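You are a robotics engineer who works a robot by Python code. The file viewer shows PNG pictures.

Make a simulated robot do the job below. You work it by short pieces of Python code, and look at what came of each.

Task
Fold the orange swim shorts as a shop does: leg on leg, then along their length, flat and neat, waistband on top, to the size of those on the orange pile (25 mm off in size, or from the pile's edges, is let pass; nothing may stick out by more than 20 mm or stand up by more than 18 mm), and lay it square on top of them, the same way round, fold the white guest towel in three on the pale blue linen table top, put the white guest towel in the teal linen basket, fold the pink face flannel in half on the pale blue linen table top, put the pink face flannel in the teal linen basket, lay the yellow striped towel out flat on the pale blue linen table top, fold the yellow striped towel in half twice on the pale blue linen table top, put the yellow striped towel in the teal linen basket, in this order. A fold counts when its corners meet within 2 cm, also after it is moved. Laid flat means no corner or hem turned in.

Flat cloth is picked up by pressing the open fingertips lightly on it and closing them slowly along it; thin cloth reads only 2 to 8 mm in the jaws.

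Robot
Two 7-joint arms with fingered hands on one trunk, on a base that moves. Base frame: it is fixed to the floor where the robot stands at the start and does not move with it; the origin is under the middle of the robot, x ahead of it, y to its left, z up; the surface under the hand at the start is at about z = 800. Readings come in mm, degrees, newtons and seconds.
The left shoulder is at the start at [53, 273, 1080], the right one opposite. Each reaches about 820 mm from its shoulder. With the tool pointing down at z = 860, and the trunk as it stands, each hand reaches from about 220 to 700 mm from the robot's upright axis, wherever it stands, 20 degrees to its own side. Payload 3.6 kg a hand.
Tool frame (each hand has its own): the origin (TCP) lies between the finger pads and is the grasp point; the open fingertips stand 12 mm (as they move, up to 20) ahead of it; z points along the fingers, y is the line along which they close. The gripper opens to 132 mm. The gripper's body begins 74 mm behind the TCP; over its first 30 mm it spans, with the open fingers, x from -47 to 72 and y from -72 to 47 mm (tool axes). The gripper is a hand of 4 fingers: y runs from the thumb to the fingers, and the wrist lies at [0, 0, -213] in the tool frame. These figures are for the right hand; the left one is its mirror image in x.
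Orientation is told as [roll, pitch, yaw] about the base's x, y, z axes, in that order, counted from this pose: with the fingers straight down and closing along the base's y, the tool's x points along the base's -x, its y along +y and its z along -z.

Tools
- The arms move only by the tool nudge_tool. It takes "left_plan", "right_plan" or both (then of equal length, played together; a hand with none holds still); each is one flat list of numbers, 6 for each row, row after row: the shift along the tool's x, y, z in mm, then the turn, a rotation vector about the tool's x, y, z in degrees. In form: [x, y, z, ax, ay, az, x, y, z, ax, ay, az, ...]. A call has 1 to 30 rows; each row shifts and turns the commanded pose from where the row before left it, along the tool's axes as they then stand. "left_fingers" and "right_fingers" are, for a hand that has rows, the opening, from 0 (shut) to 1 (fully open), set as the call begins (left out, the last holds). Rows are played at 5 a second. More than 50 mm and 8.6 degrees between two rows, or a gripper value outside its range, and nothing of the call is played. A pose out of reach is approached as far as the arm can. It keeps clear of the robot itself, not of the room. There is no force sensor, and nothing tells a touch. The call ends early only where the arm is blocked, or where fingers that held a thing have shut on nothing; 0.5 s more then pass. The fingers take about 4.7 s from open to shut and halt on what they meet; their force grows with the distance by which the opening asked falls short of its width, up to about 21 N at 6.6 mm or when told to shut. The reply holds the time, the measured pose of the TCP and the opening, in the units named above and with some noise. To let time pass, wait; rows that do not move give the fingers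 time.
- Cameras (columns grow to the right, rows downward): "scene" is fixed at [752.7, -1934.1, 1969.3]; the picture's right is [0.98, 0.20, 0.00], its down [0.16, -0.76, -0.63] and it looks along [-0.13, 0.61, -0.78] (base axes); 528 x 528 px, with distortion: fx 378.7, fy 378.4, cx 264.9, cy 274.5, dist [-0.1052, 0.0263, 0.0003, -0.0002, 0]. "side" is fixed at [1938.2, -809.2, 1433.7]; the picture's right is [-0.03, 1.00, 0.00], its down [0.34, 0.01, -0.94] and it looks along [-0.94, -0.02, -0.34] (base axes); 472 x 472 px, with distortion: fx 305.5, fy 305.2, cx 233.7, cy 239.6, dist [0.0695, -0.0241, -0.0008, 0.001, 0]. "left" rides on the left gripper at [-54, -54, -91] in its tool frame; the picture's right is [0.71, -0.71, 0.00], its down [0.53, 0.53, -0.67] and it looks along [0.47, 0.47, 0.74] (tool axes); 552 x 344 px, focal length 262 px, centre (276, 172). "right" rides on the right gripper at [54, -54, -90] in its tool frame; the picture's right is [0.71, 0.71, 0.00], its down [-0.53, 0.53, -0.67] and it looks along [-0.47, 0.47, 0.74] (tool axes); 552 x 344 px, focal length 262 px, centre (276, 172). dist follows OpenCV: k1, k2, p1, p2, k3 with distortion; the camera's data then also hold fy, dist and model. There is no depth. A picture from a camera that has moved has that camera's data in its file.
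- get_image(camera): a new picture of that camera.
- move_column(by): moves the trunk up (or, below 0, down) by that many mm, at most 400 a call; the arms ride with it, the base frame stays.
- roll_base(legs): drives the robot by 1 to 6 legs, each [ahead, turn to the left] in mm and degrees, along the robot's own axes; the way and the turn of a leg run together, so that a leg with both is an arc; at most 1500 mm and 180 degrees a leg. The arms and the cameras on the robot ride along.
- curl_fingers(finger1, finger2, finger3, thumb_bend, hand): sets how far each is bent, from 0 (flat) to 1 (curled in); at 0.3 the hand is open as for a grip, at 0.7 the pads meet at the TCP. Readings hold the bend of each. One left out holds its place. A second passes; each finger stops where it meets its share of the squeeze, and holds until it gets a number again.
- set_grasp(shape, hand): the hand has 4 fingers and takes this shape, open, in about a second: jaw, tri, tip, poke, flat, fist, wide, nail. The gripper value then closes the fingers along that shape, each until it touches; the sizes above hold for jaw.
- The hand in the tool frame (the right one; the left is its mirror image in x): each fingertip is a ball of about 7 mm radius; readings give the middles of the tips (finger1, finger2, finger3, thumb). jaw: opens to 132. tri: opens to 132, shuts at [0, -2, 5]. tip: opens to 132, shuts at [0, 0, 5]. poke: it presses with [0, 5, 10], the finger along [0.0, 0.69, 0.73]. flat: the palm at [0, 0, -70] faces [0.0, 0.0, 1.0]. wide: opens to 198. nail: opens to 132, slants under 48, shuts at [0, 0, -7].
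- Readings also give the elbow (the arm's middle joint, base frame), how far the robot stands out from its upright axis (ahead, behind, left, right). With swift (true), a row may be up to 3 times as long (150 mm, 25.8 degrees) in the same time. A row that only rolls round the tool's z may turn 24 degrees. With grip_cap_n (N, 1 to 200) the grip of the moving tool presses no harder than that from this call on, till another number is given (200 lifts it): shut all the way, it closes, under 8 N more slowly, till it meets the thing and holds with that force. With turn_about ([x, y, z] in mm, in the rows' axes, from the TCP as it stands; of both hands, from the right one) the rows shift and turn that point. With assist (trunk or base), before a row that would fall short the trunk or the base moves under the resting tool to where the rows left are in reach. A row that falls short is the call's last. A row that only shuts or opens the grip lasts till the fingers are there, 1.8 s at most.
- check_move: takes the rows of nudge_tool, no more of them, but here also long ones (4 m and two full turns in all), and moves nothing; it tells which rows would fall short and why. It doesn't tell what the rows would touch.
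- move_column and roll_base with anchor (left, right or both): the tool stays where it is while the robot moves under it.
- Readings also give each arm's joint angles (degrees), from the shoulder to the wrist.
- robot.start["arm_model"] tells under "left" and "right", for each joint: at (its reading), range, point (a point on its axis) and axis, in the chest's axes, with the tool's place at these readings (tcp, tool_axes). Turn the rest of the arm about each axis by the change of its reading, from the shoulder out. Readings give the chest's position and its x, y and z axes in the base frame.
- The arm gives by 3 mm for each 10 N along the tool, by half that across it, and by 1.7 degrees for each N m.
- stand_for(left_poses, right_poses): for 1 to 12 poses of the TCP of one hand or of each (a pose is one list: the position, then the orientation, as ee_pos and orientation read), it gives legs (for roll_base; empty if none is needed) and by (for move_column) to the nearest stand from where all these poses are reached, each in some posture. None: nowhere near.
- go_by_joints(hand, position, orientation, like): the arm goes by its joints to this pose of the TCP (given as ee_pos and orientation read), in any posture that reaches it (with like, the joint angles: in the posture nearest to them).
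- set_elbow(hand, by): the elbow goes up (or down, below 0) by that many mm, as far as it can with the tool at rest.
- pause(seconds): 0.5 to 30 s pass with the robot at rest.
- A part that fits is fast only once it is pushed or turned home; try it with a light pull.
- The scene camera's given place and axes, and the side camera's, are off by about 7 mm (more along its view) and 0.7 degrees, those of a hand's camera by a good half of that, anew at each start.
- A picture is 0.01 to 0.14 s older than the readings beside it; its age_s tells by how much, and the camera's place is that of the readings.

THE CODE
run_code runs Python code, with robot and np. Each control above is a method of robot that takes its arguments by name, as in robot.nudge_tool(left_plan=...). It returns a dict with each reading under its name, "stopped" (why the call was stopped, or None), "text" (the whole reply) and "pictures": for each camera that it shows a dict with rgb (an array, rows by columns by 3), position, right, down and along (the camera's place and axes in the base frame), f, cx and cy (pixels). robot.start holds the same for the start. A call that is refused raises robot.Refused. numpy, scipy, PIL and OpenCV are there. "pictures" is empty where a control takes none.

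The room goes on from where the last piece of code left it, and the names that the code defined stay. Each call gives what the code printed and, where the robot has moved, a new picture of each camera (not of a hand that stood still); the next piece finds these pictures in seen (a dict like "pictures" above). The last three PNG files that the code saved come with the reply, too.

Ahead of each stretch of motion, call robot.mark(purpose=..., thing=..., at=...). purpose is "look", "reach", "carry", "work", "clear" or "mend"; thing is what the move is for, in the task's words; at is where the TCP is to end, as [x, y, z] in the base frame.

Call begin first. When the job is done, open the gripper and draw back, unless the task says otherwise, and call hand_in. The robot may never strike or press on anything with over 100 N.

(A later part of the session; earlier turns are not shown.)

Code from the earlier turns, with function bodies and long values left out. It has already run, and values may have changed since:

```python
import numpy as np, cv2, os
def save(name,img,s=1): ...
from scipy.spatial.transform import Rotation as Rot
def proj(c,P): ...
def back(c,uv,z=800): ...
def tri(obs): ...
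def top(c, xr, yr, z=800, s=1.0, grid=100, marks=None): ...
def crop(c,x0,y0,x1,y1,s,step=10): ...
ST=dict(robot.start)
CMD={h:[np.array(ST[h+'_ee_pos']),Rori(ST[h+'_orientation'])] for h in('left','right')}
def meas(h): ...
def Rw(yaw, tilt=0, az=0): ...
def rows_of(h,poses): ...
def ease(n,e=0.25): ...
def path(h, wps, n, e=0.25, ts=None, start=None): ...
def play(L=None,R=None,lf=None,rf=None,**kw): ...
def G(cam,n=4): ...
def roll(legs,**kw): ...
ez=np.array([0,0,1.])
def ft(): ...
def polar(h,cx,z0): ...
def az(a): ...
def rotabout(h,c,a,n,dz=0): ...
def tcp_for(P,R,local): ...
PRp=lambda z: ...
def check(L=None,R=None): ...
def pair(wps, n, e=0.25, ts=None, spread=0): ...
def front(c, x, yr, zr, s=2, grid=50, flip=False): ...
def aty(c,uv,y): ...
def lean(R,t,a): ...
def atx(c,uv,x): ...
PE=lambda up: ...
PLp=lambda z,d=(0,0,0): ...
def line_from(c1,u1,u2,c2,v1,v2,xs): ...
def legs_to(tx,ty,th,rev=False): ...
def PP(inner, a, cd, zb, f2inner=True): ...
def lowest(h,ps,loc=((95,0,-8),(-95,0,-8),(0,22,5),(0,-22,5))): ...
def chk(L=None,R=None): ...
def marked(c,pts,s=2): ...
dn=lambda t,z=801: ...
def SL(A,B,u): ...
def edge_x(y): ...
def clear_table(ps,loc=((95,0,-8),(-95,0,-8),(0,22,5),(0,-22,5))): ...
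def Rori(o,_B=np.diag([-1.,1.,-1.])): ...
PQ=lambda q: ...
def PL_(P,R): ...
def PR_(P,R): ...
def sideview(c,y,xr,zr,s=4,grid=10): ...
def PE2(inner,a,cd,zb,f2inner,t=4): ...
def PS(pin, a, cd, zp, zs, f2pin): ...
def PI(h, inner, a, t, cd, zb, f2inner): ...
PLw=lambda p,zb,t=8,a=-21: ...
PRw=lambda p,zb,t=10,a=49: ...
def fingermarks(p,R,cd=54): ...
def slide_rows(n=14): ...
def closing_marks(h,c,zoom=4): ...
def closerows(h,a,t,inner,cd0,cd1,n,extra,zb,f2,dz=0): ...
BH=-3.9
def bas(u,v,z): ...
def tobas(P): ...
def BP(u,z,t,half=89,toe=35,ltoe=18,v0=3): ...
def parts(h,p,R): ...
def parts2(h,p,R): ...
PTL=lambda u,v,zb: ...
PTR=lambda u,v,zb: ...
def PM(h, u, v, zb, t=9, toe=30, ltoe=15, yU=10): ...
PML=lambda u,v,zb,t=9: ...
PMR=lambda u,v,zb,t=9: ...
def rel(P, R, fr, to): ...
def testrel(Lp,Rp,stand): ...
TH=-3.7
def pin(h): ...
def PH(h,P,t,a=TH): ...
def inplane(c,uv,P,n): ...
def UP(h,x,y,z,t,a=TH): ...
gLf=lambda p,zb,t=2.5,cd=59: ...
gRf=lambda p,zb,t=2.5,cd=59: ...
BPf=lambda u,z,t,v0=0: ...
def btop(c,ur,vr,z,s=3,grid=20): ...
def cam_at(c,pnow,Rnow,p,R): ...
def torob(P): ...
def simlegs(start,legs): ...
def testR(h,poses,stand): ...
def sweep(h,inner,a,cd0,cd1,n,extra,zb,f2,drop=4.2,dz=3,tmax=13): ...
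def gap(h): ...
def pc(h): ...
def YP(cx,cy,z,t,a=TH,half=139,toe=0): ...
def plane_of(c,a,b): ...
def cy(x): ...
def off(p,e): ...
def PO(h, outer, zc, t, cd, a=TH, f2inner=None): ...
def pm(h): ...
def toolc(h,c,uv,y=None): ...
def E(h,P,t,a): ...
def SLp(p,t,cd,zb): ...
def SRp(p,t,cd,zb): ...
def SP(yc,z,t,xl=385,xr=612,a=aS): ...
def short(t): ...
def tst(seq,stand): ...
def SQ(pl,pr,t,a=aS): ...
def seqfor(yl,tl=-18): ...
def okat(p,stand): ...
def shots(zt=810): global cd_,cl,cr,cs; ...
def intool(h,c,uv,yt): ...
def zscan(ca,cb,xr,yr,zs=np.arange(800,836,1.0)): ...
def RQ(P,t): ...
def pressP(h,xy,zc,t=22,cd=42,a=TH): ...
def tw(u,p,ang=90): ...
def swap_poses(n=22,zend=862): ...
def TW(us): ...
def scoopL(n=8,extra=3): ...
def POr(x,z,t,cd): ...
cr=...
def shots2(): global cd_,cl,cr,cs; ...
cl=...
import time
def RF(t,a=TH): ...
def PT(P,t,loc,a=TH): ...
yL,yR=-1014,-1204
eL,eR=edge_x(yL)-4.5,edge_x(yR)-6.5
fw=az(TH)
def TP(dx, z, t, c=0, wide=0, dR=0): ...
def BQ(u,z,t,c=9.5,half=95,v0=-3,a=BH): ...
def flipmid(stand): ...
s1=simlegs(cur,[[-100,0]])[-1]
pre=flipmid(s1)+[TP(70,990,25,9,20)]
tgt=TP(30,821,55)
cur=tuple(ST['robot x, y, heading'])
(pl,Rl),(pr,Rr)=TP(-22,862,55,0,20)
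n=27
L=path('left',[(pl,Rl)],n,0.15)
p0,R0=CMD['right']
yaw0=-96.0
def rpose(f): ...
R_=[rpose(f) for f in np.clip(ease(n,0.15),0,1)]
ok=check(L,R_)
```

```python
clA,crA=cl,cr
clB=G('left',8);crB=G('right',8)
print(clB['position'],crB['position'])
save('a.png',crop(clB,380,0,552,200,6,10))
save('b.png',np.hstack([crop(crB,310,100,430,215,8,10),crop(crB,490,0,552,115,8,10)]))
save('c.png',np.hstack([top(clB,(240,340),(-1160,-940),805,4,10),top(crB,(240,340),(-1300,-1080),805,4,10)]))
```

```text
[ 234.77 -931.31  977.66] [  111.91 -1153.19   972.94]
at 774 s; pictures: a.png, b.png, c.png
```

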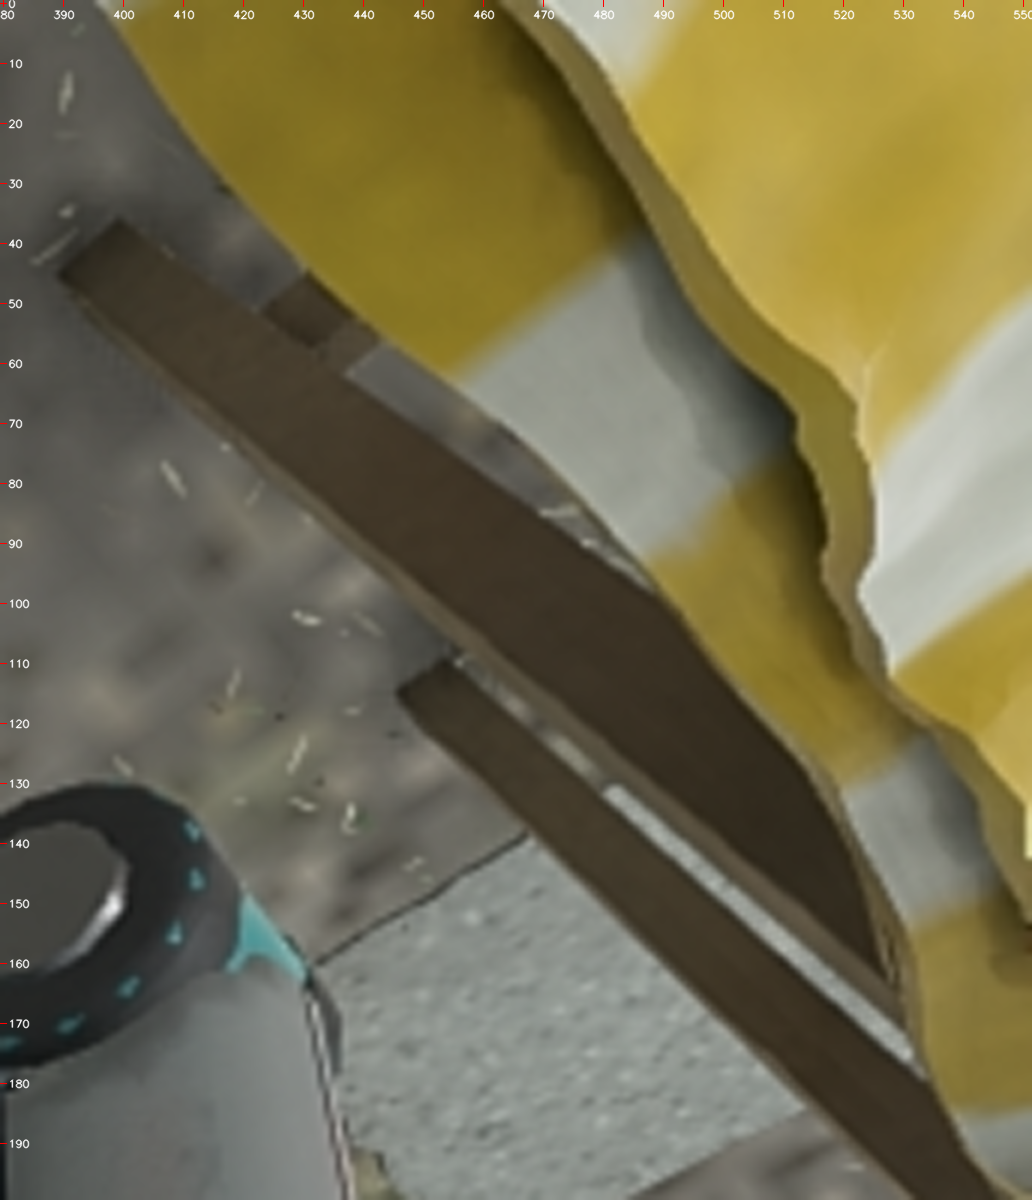

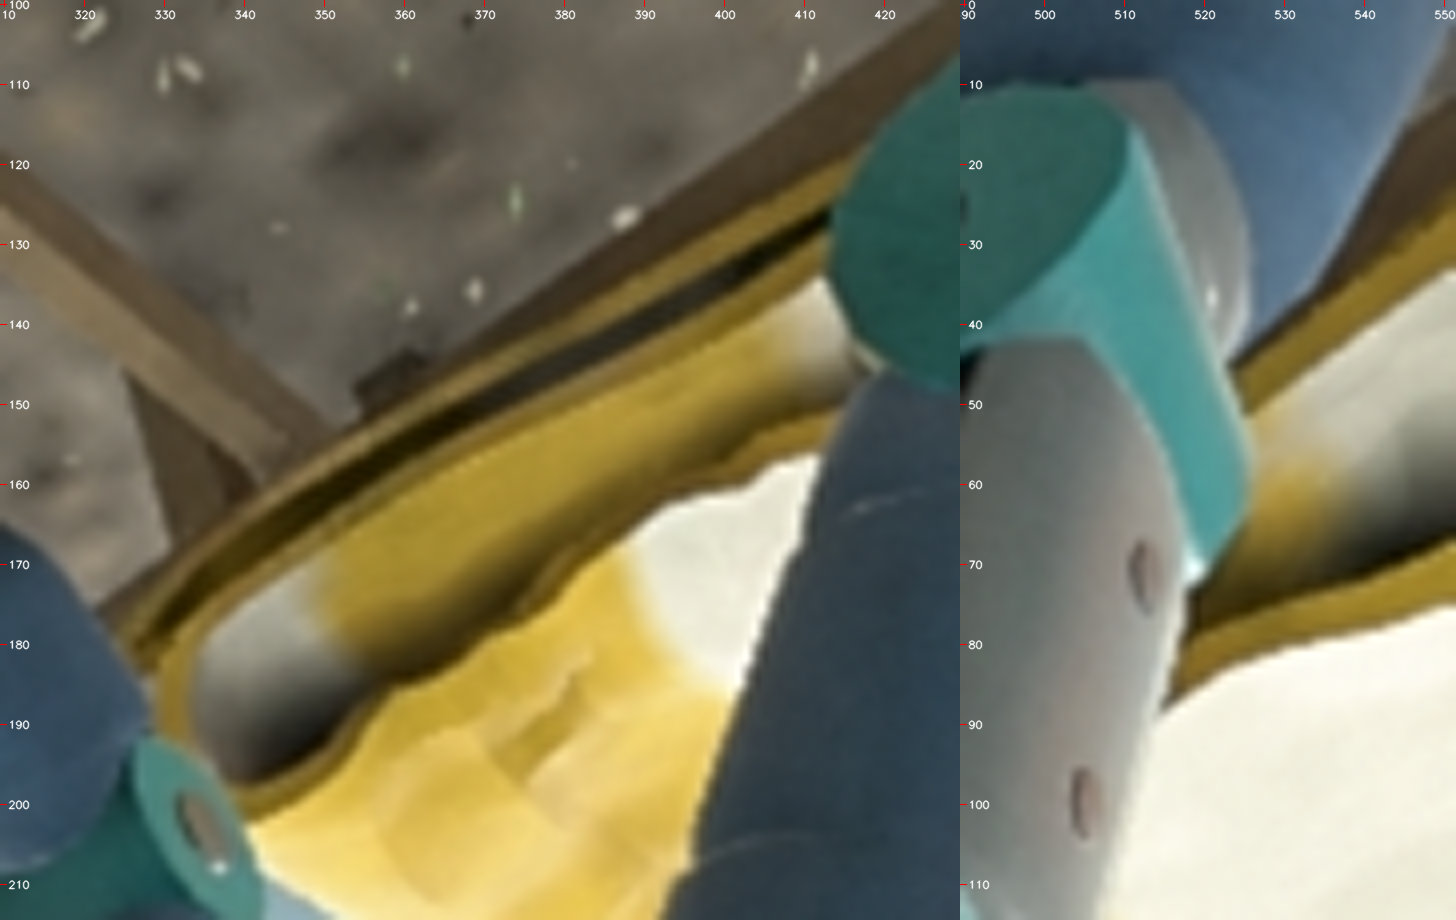

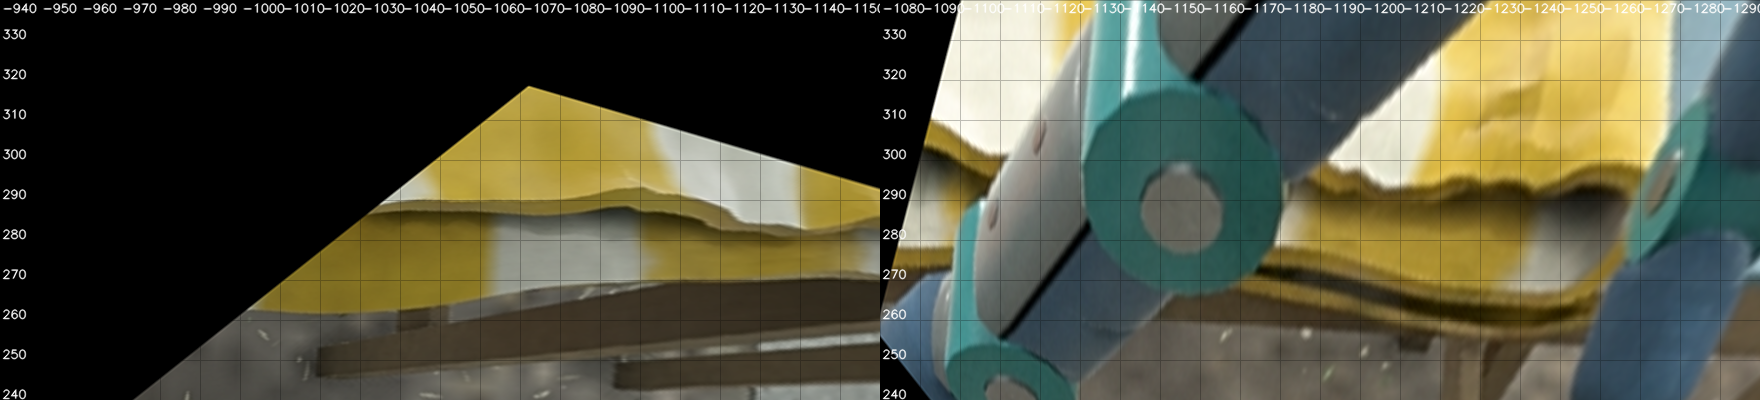

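```python
save('a.png',np.hstack([crop(crA,260,60,370,160,8,10),crop(crB,315,115,425,215,8,10)]))
def prof(c,y,z,xr=(250,310)):
    xs=np.arange(xr[0],xr[1],0.25);P=np.stack([xs,np.full_like(xs,y),np.full_like(xs,z)],-1)
    uv=proj(c,P).astype(np.float32);return xs,cv2.remap(c['rgb'],uv[None,:,0],uv[None,:,1],cv2.INTER_CUBIC)[0]
ims=[]
for z in (797,805,813,821,829):
    ims.append(np.hstack([top(crA,(250,305),(-1270,-1170),z,5,10),top(crB,(250,305),(-1270,-1170),z,5,10)]))
save('b.png',np.vstack(ims))
ims=[]
for z in (790,797,805,813,826):
    ims.append(np.hstack([top(clA,(250,305),(-1090,-990),z,5,10),top(clB,(250,305),(-1090,-990),z,5,10)]))
save('c.png',np.vstack(ims))
```

```text
at 774 s; pictures: a.png, b.png, c.png
```

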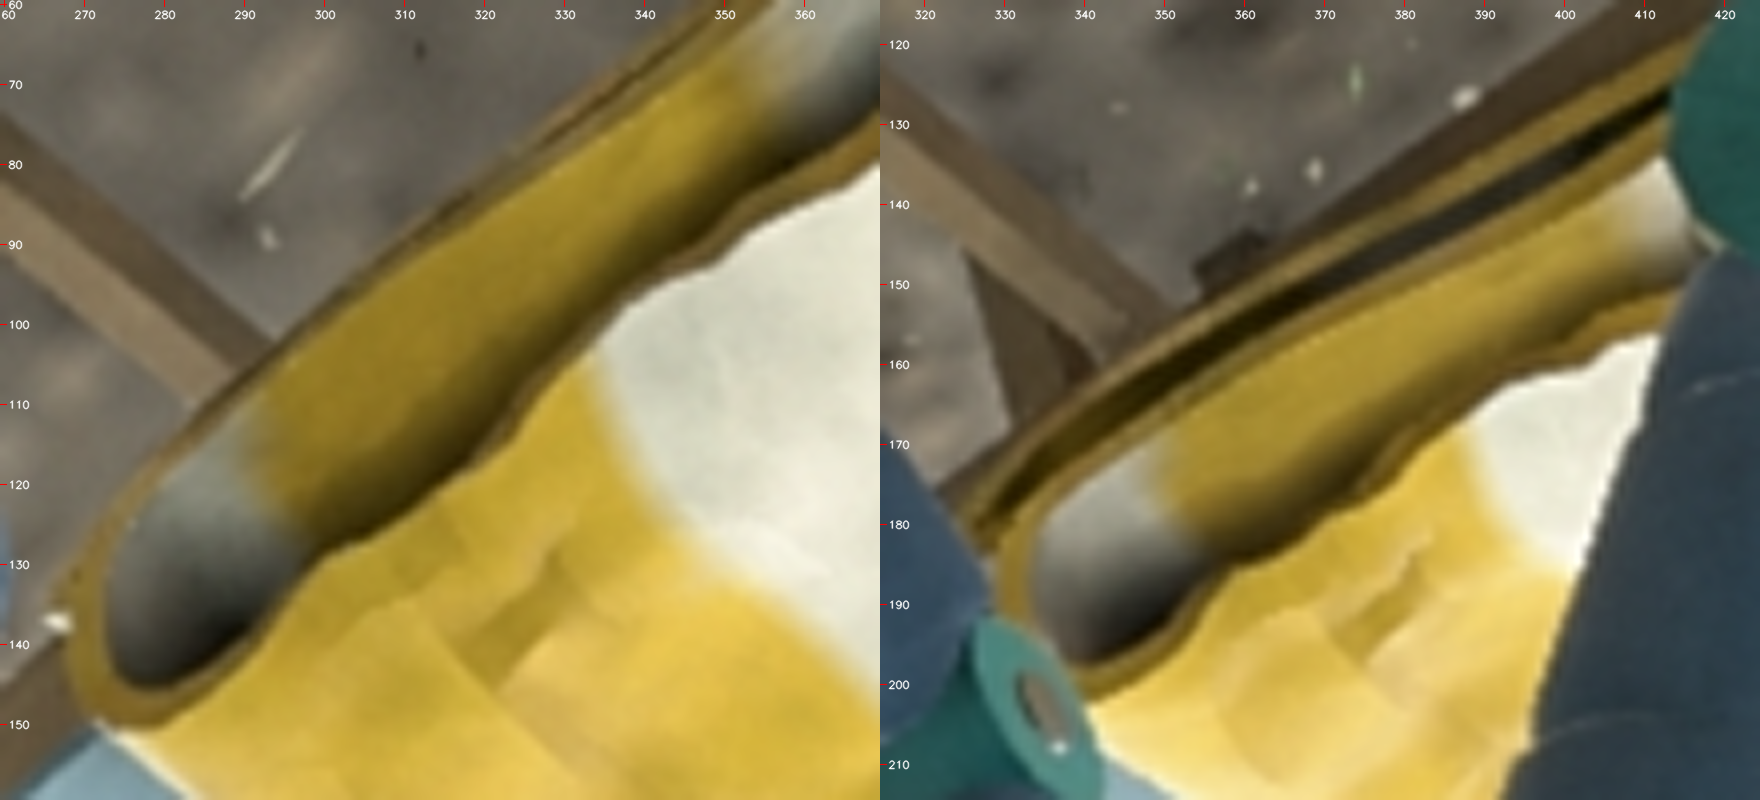

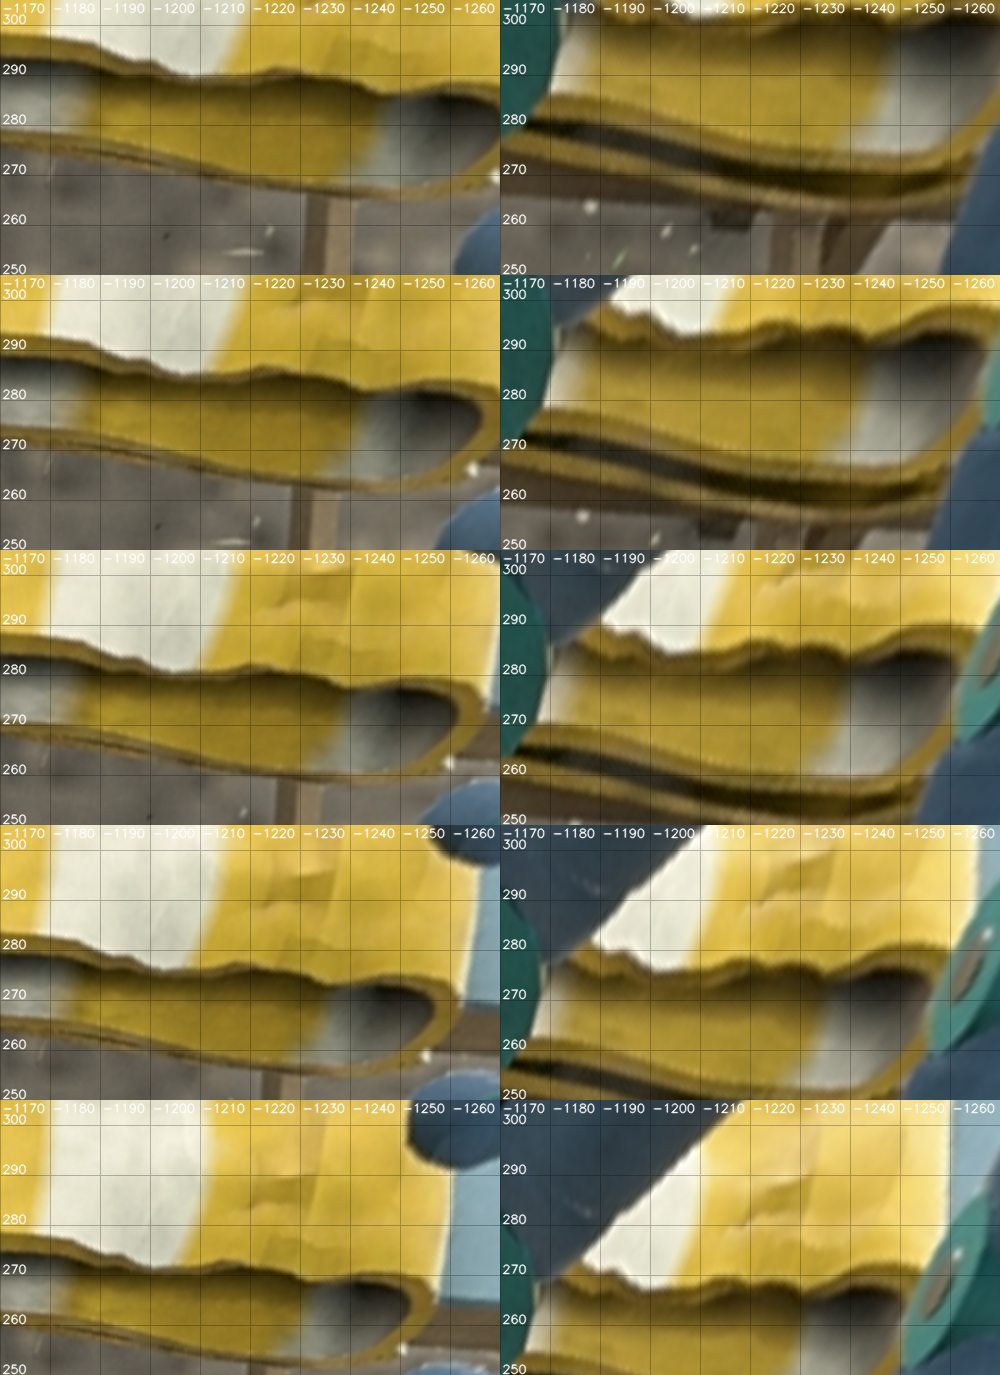

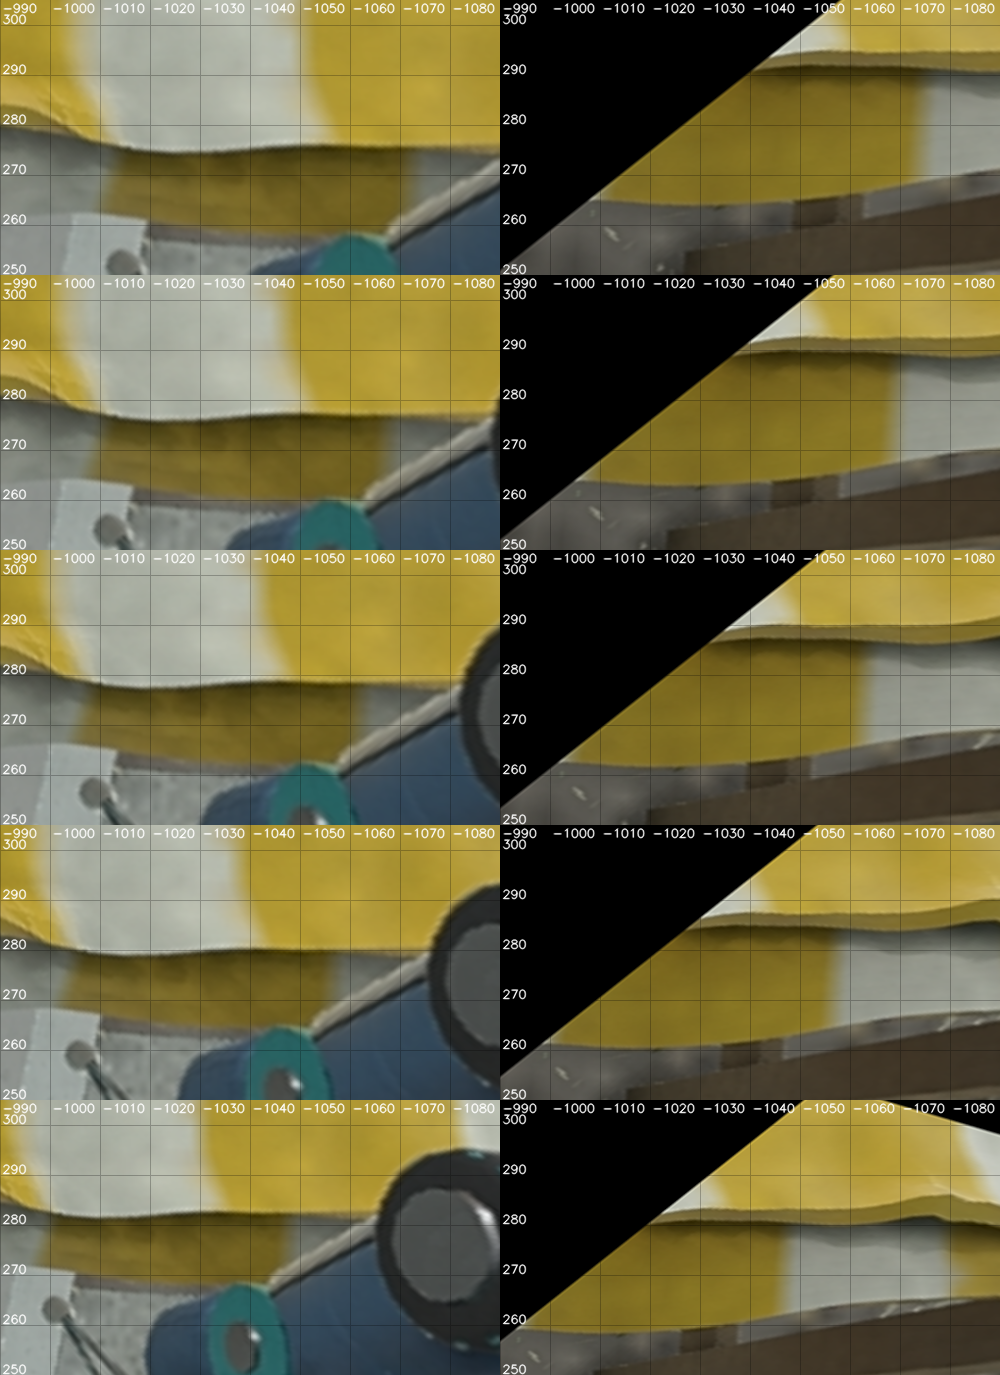

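```python
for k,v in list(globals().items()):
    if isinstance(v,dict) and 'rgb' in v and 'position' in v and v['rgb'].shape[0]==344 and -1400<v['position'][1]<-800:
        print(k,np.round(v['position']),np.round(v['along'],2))
import os,glob
fs=sorted(glob.glob('*.png'),key=os.path.getmtime)
print(os.getcwd(),[(f,round(time.time()-os.path.getmtime(f))) for f in fs][-25:])
```

```text
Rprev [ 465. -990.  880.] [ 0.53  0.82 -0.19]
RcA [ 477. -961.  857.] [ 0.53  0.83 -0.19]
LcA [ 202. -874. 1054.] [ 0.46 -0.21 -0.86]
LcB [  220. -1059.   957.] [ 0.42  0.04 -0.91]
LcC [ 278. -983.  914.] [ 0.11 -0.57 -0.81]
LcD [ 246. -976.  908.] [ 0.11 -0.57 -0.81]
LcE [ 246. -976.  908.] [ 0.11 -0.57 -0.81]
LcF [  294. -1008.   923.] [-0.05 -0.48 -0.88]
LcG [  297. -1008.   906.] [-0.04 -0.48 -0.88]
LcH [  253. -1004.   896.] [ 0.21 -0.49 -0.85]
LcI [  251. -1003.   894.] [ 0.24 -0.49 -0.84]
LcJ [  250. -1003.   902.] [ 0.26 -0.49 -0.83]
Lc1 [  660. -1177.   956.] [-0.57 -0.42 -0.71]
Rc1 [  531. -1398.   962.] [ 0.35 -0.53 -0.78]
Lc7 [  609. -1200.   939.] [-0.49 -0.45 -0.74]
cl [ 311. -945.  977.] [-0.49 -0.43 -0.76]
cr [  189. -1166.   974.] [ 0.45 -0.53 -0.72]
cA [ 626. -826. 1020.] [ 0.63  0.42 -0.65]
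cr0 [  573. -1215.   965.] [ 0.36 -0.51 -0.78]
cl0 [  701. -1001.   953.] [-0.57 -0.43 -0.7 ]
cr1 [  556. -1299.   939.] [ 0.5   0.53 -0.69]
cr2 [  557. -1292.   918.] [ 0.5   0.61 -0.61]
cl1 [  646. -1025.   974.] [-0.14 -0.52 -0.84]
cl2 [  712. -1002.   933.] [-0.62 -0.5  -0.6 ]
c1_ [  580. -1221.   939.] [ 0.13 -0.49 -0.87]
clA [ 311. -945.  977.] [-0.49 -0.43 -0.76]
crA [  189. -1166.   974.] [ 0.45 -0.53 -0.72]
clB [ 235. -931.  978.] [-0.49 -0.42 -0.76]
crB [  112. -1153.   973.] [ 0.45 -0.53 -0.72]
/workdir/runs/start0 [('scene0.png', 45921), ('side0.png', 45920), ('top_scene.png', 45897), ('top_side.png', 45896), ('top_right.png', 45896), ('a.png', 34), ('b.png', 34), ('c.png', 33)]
at 774 s; pictures: none, as the robot has not moved
```

```python
def flip_paths(stand,t=72,X=-55,Z=850,n=28):
    # paths as they will be played from 'stand', expressed for the present stand
    (pl,Rl),(pr,Rr)=TP(X,Z,t,0,20)
    pl,Rl=rel(pl,Rl,stand,cur);pr,Rr=rel(pr,Rr,stand,cur)
    a=TH+cur[2]-stand[2]
    L=path('left',[(pl,Rl)],n,0.15)
    p0,R0=CMD['right'];yaw0=-96.0
    def rpose(f):
        Rl_=lean(Rw(yaw0+(a+90-yaw0)*f),t*f,a)
        corr=Rot.from_rotvec(Rot.from_matrix(R0@Rw(yaw0).T).as_rotvec()*(1-f)).as_matrix()
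        return (p0+(pr-p0)*f+ez*22*np.sin(np.pi*f),corr@Rl_)
    return L,[rpose(f) for f in np.clip(ease(n,0.15),0,1)]
for d in (60,90,120,150,180):
    stand=simlegs(cur,[[-d,0]])[-1]
    L,R_=flip_paths(stand)
    L=L[1::2];R_=R_[1::2]
    seq=[TP(15,842,72),TP(22,821,72),TP(8,821,72),TP(0,831,72),TP(5,835,45,9),TP(50,920,35,9),TP(70,990,25,9)]
    L+=[rel(*s[0],stand,cur) for s in seq];R_+=[rel(*s[1],stand,cur) for s in seq]
    print(d,stand,short(robot.check_move(left_plan=rows_of('left',L),right_plan=rows_of('right',R_))['text']))
```

```text
60 (-157, -1022, -10.4) ['right hand would fall short: row 7, 8, 9, 10, 11, 12, 13, 14, 15, 16, 17, 18, 19, 20 (row 7: the arm would meet the robo']
90 (-187, -1016, -10.4) ['every row is in reach']
120 (-216, -1011, -10.4) ['every row is in reach']
150 (-246, -1005, -10.4) ['every row is in reach']
180 (-275, -1000, -10.4) ['every row is in reach']
at 774 s; pictures: scene, side
```

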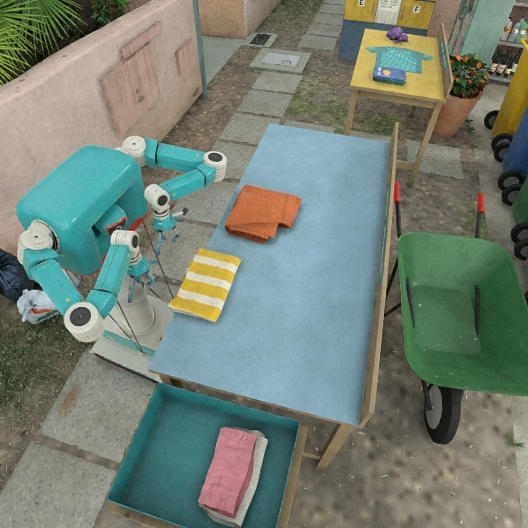

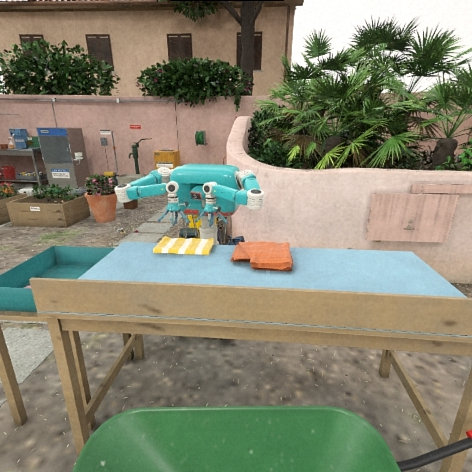

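```python
roll([[-105,0]]);cur=tuple(ST['robot x, y, heading']);print(cur)
L,R_=flip_paths(cur,72,-55,848,29)
ok=check(L,R_)
if ok:
    play(L,R_)
    for h in ('left','right'):print(h,meas(h)[0].round(1),ST[h+'_joint angles'],ST[h+'_elbow'])
    clC=G('left',8);crC=G('right',8)
    save('a.png',np.hstack([cv2.resize(clC['rgb'],None,fx=1.8,fy=1.8,interpolation=cv2.INTER_CUBIC),cv2.resize(crC['rgb'],None,fx=1.8,fy=1.8,interpolation=cv2.INTER_CUBIC)]))
```

```text
(-205.5, -1016.9, -10.6)
left n 29 max step 6.6 2.6
right n 29 max step 7.4 7.3
every row is in reach
left [ 242.5 -989.   848.5] [86.5, 21.2, -116.1, 122.5, 11.9, -114.3, -40.2] [202.0, -804.1, 1077.9]
right [  226.1 -1219.6   848.6] [96.7, 25.6, -130.7, 125.4, 2.5, -98.2, -33.2] [98.0, -1371.1, 1135.9]
at 782 s; pictures: scene, right, left, side, a.png
```

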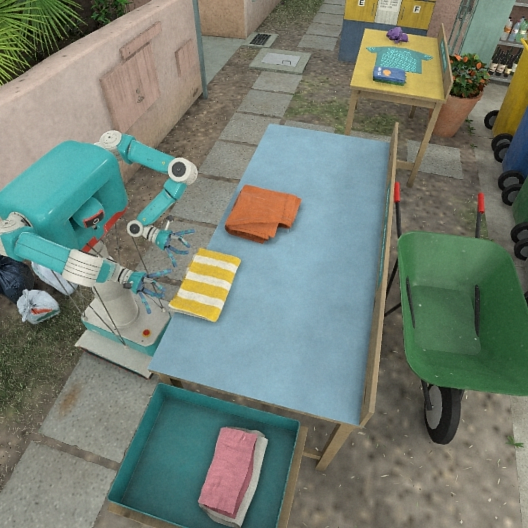

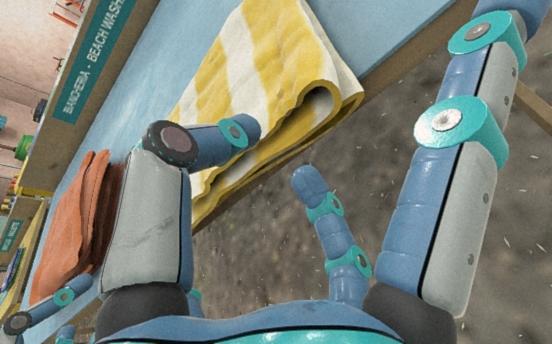

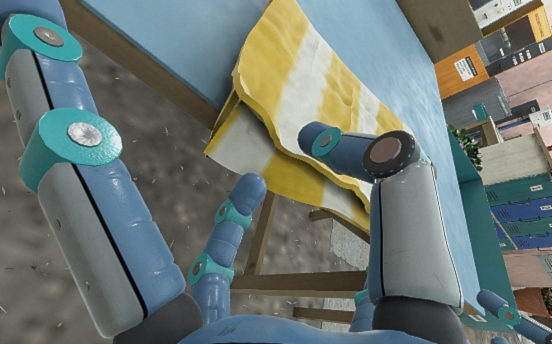

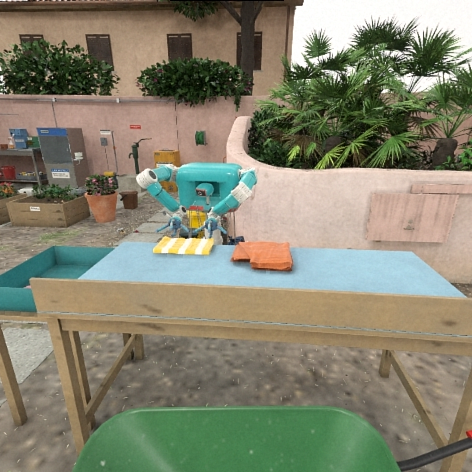

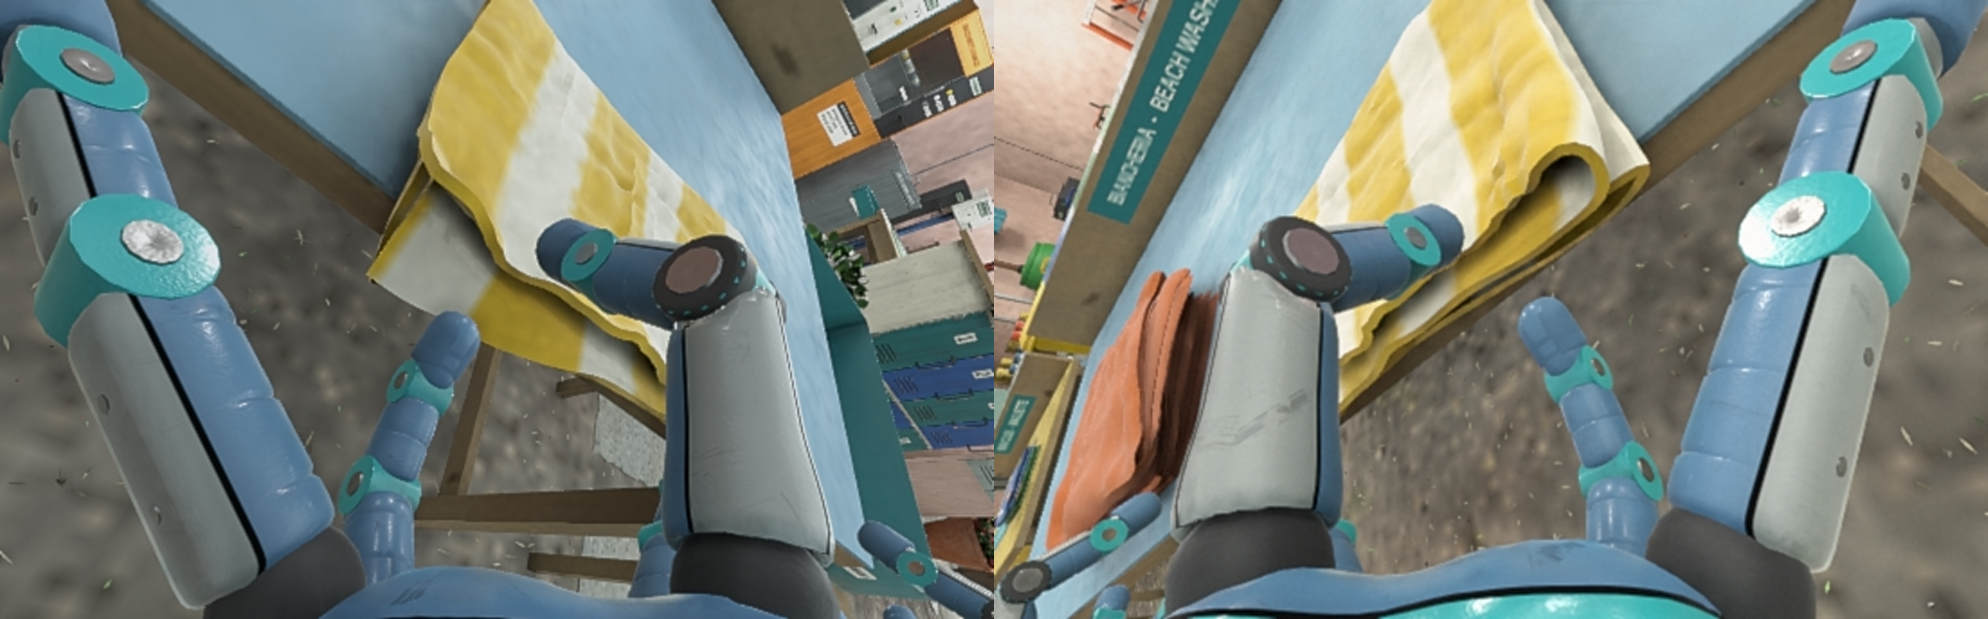

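```python
print(clC['position'],crC['position'])
def upright(c,P,size=(900,700),f=1300):
    # virtual upright camera looking at P
    a=np.asarray(P,float)-c['position'];a/=np.linalg.norm(a);r=np.cross(a,ez);r/=np.linalg.norm(r);d=np.cross(a,r)
    U,V=np.meshgrid(np.arange(size[0])-size[0]/2,np.arange(size[1])-size[1]/2)
    Q=c['position']+100*(a+U[...,None]/f*r+V[...,None]/f*d)
    uv=proj(c,Q).astype(np.float32);return cv2.remap(c['rgb'],uv[...,0],uv[...,1],cv2.INTER_CUBIC)
save('a.png',crop(clC,190,50,290,190,9,10))
save('b.png',crop(crC,185,70,375,240,7,10))
save('c.png',np.hstack([upright(clC,[280,-1000,812]),upright(crC,[275,-1215,812])]))
```

```text
[ 178.93 -927.    928.17] [  152.61 -1270.71   926.77]
at 782 s; pictures: a.png, b.png, c.png
```

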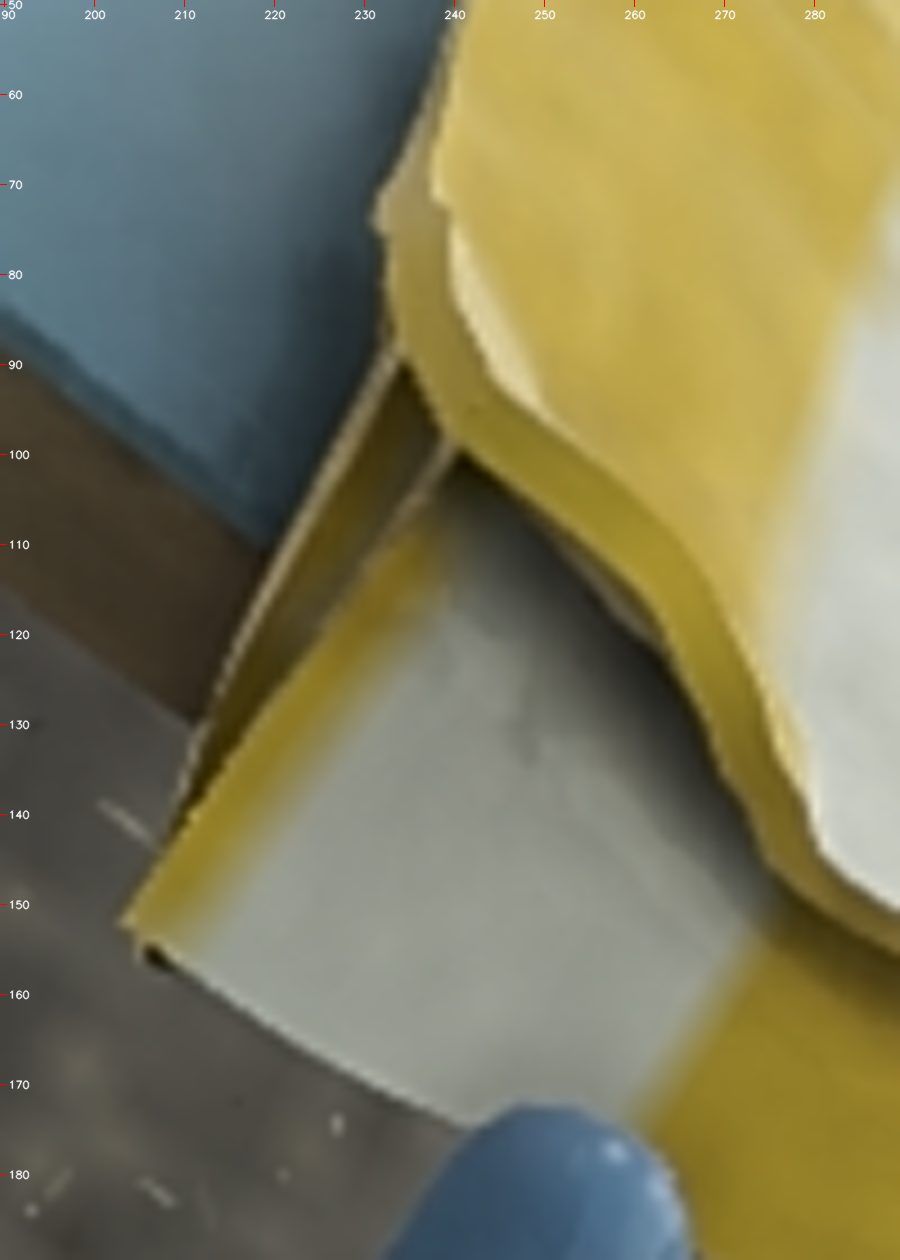

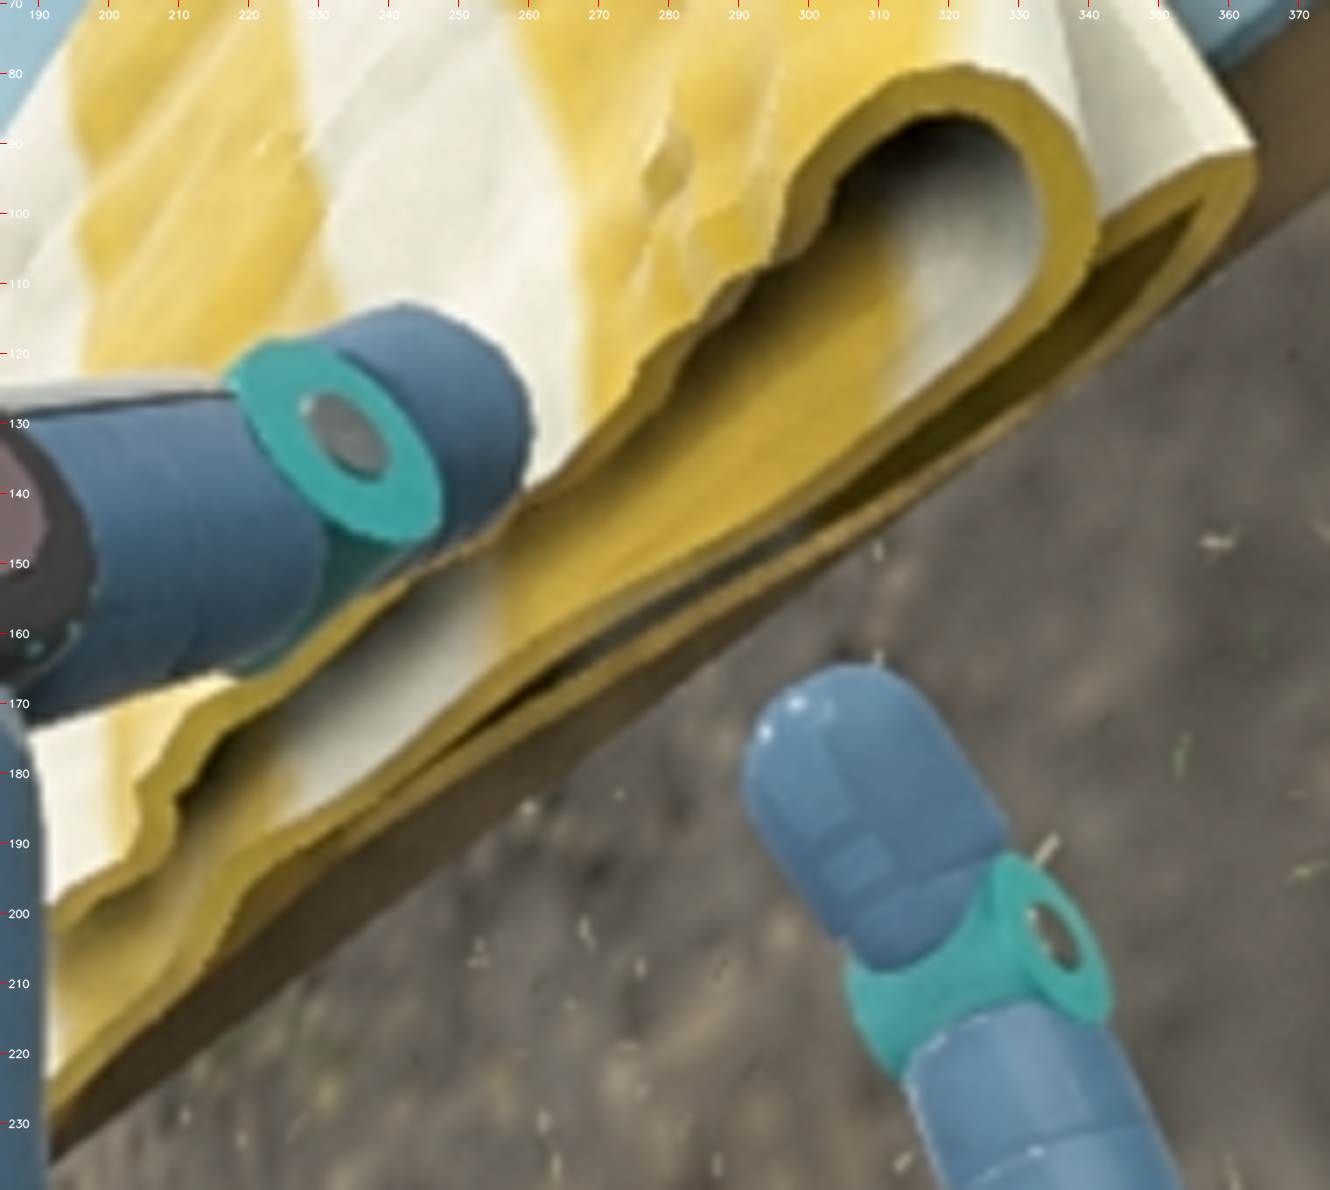

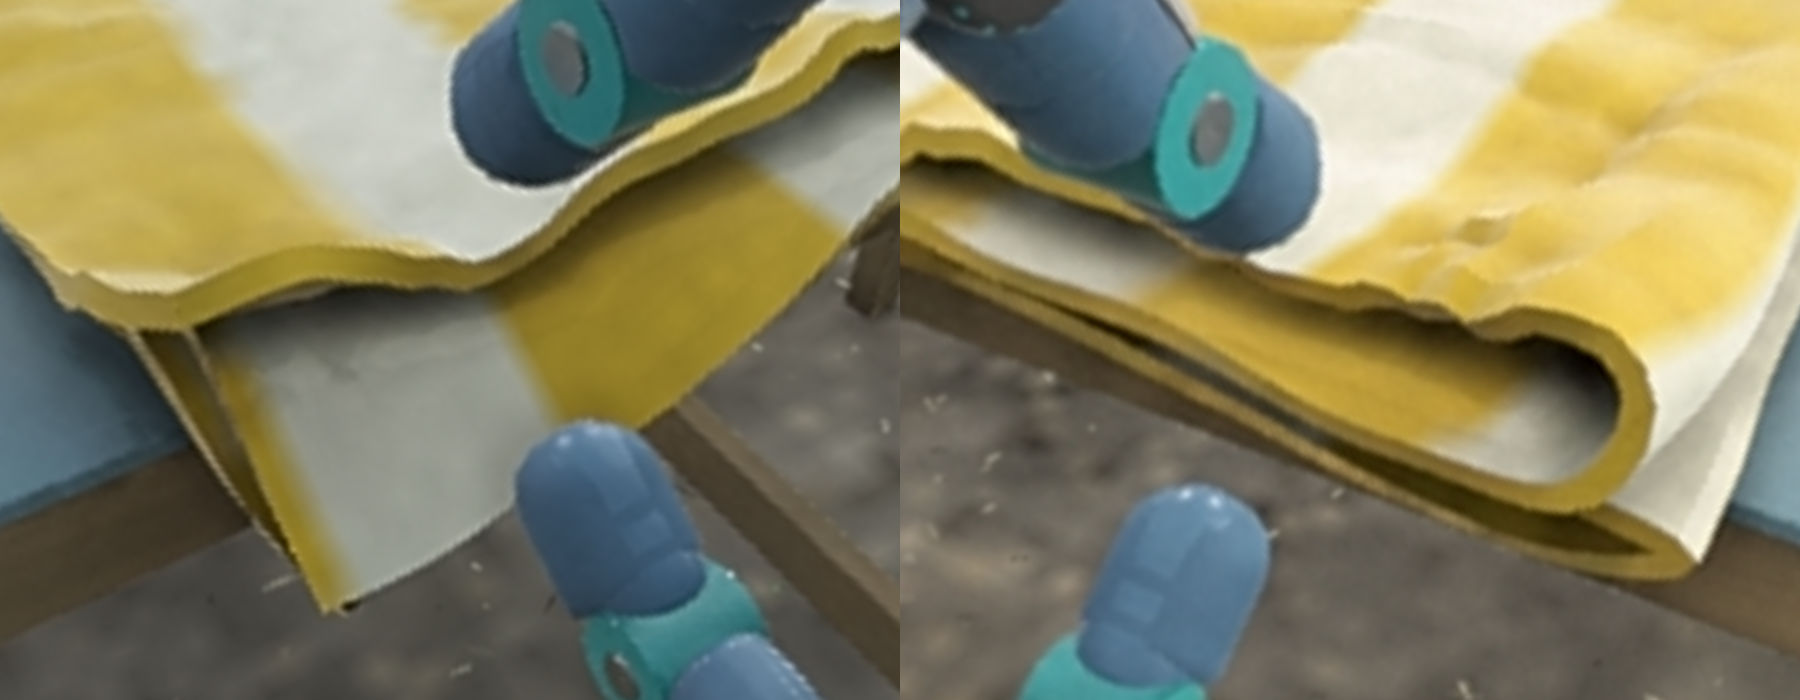

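```python
print('top corner',tri([(clA,(268,31)),(clC,(235,73))]))
print('L3 corner',tri([(clA,(253,47.5)),(clC,(203.5,152))]))
print('nub corner',tri([(clA,(262,37)),(clC,(206,156))]))
print('L3 stripe',tri([(clA,(297,85)),(clC,(257,178))]))
for uv in [(190,87),(205,99),(218,110),(120,33)]:print('edge L',back(clC,uv,797.5).round(1),round(edge_x(back(clC,uv,797.5)[1]),1))
for uv in [(360,79),(372,71),(420,36)]:print('edge R',back(crC,uv,797.5).round(1),round(edge_x(back(crC,uv,797.5)[1]),1))
print('R L3 stripe',tri([(crA,(291,107)),(crB,(349,169)),(crC,(310,130))]))
print('R top stripe',tri([(crA,(333,103)),(crB,(387,167)),(crC,(268,133))]))
for z in (795,800):print('R L1',z,[back(crC,uv,z).round() for uv in [(363,95),(340,122),(300,149),(250,179)]])
save('a.png',np.hstack([top(clC,(240,480),(-1100,-920),822,3,20),top(crC,(240,480),(-1310,-1130),822,3,20)]))
```

```text
top corner (array([ 288.07, -960.22,  838.82]), [3.9, 3.9])
L3 corner (array([ 266.03, -969.64,  794.47]), [1.0, 1.0])
nub corner (array([ 271.9 , -973.88,  783.27]), [2.9, 2.9])
L3 stripe (array([  266.2 , -1007.28,   800.13]), [1.3, 1.3])
edge L [ 300.2 -946.7  797.5] 308.1
edge L [ 299.3 -957.8  797.5] 307.4
edge L [ 298.1 -968.3  797.5] 306.7
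edge L [ 302.4 -903.1  797.5] 310.9
edge R [  280.1 -1268.6   797.5] 287.5
edge R [  278.4 -1276.5   797.5] 287.0
edge R [  274.3 -1305.2   797.5] 285.2
R L3 stripe (array([  260.17, -1230.02,   813.18]), [0.8, 0.7, 0.2])
R top stripe (array([  275.62, -1206.66,   821.59]), [0.4, 0.1, 0.3])
R L1 795 [array([  270., -1264.,   795.]), array([  266., -1244.,   795.]), array([  270., -1211.,   795.]), array([  280., -1159.,   795.])]
R L1 800 [array([  266., -1264.,   800.]), array([  261., -1245.,   800.]), array([  266., -1213.,   800.]), array([  275., -1163.,   800.])]
at 782 s; pictures: a.png
```

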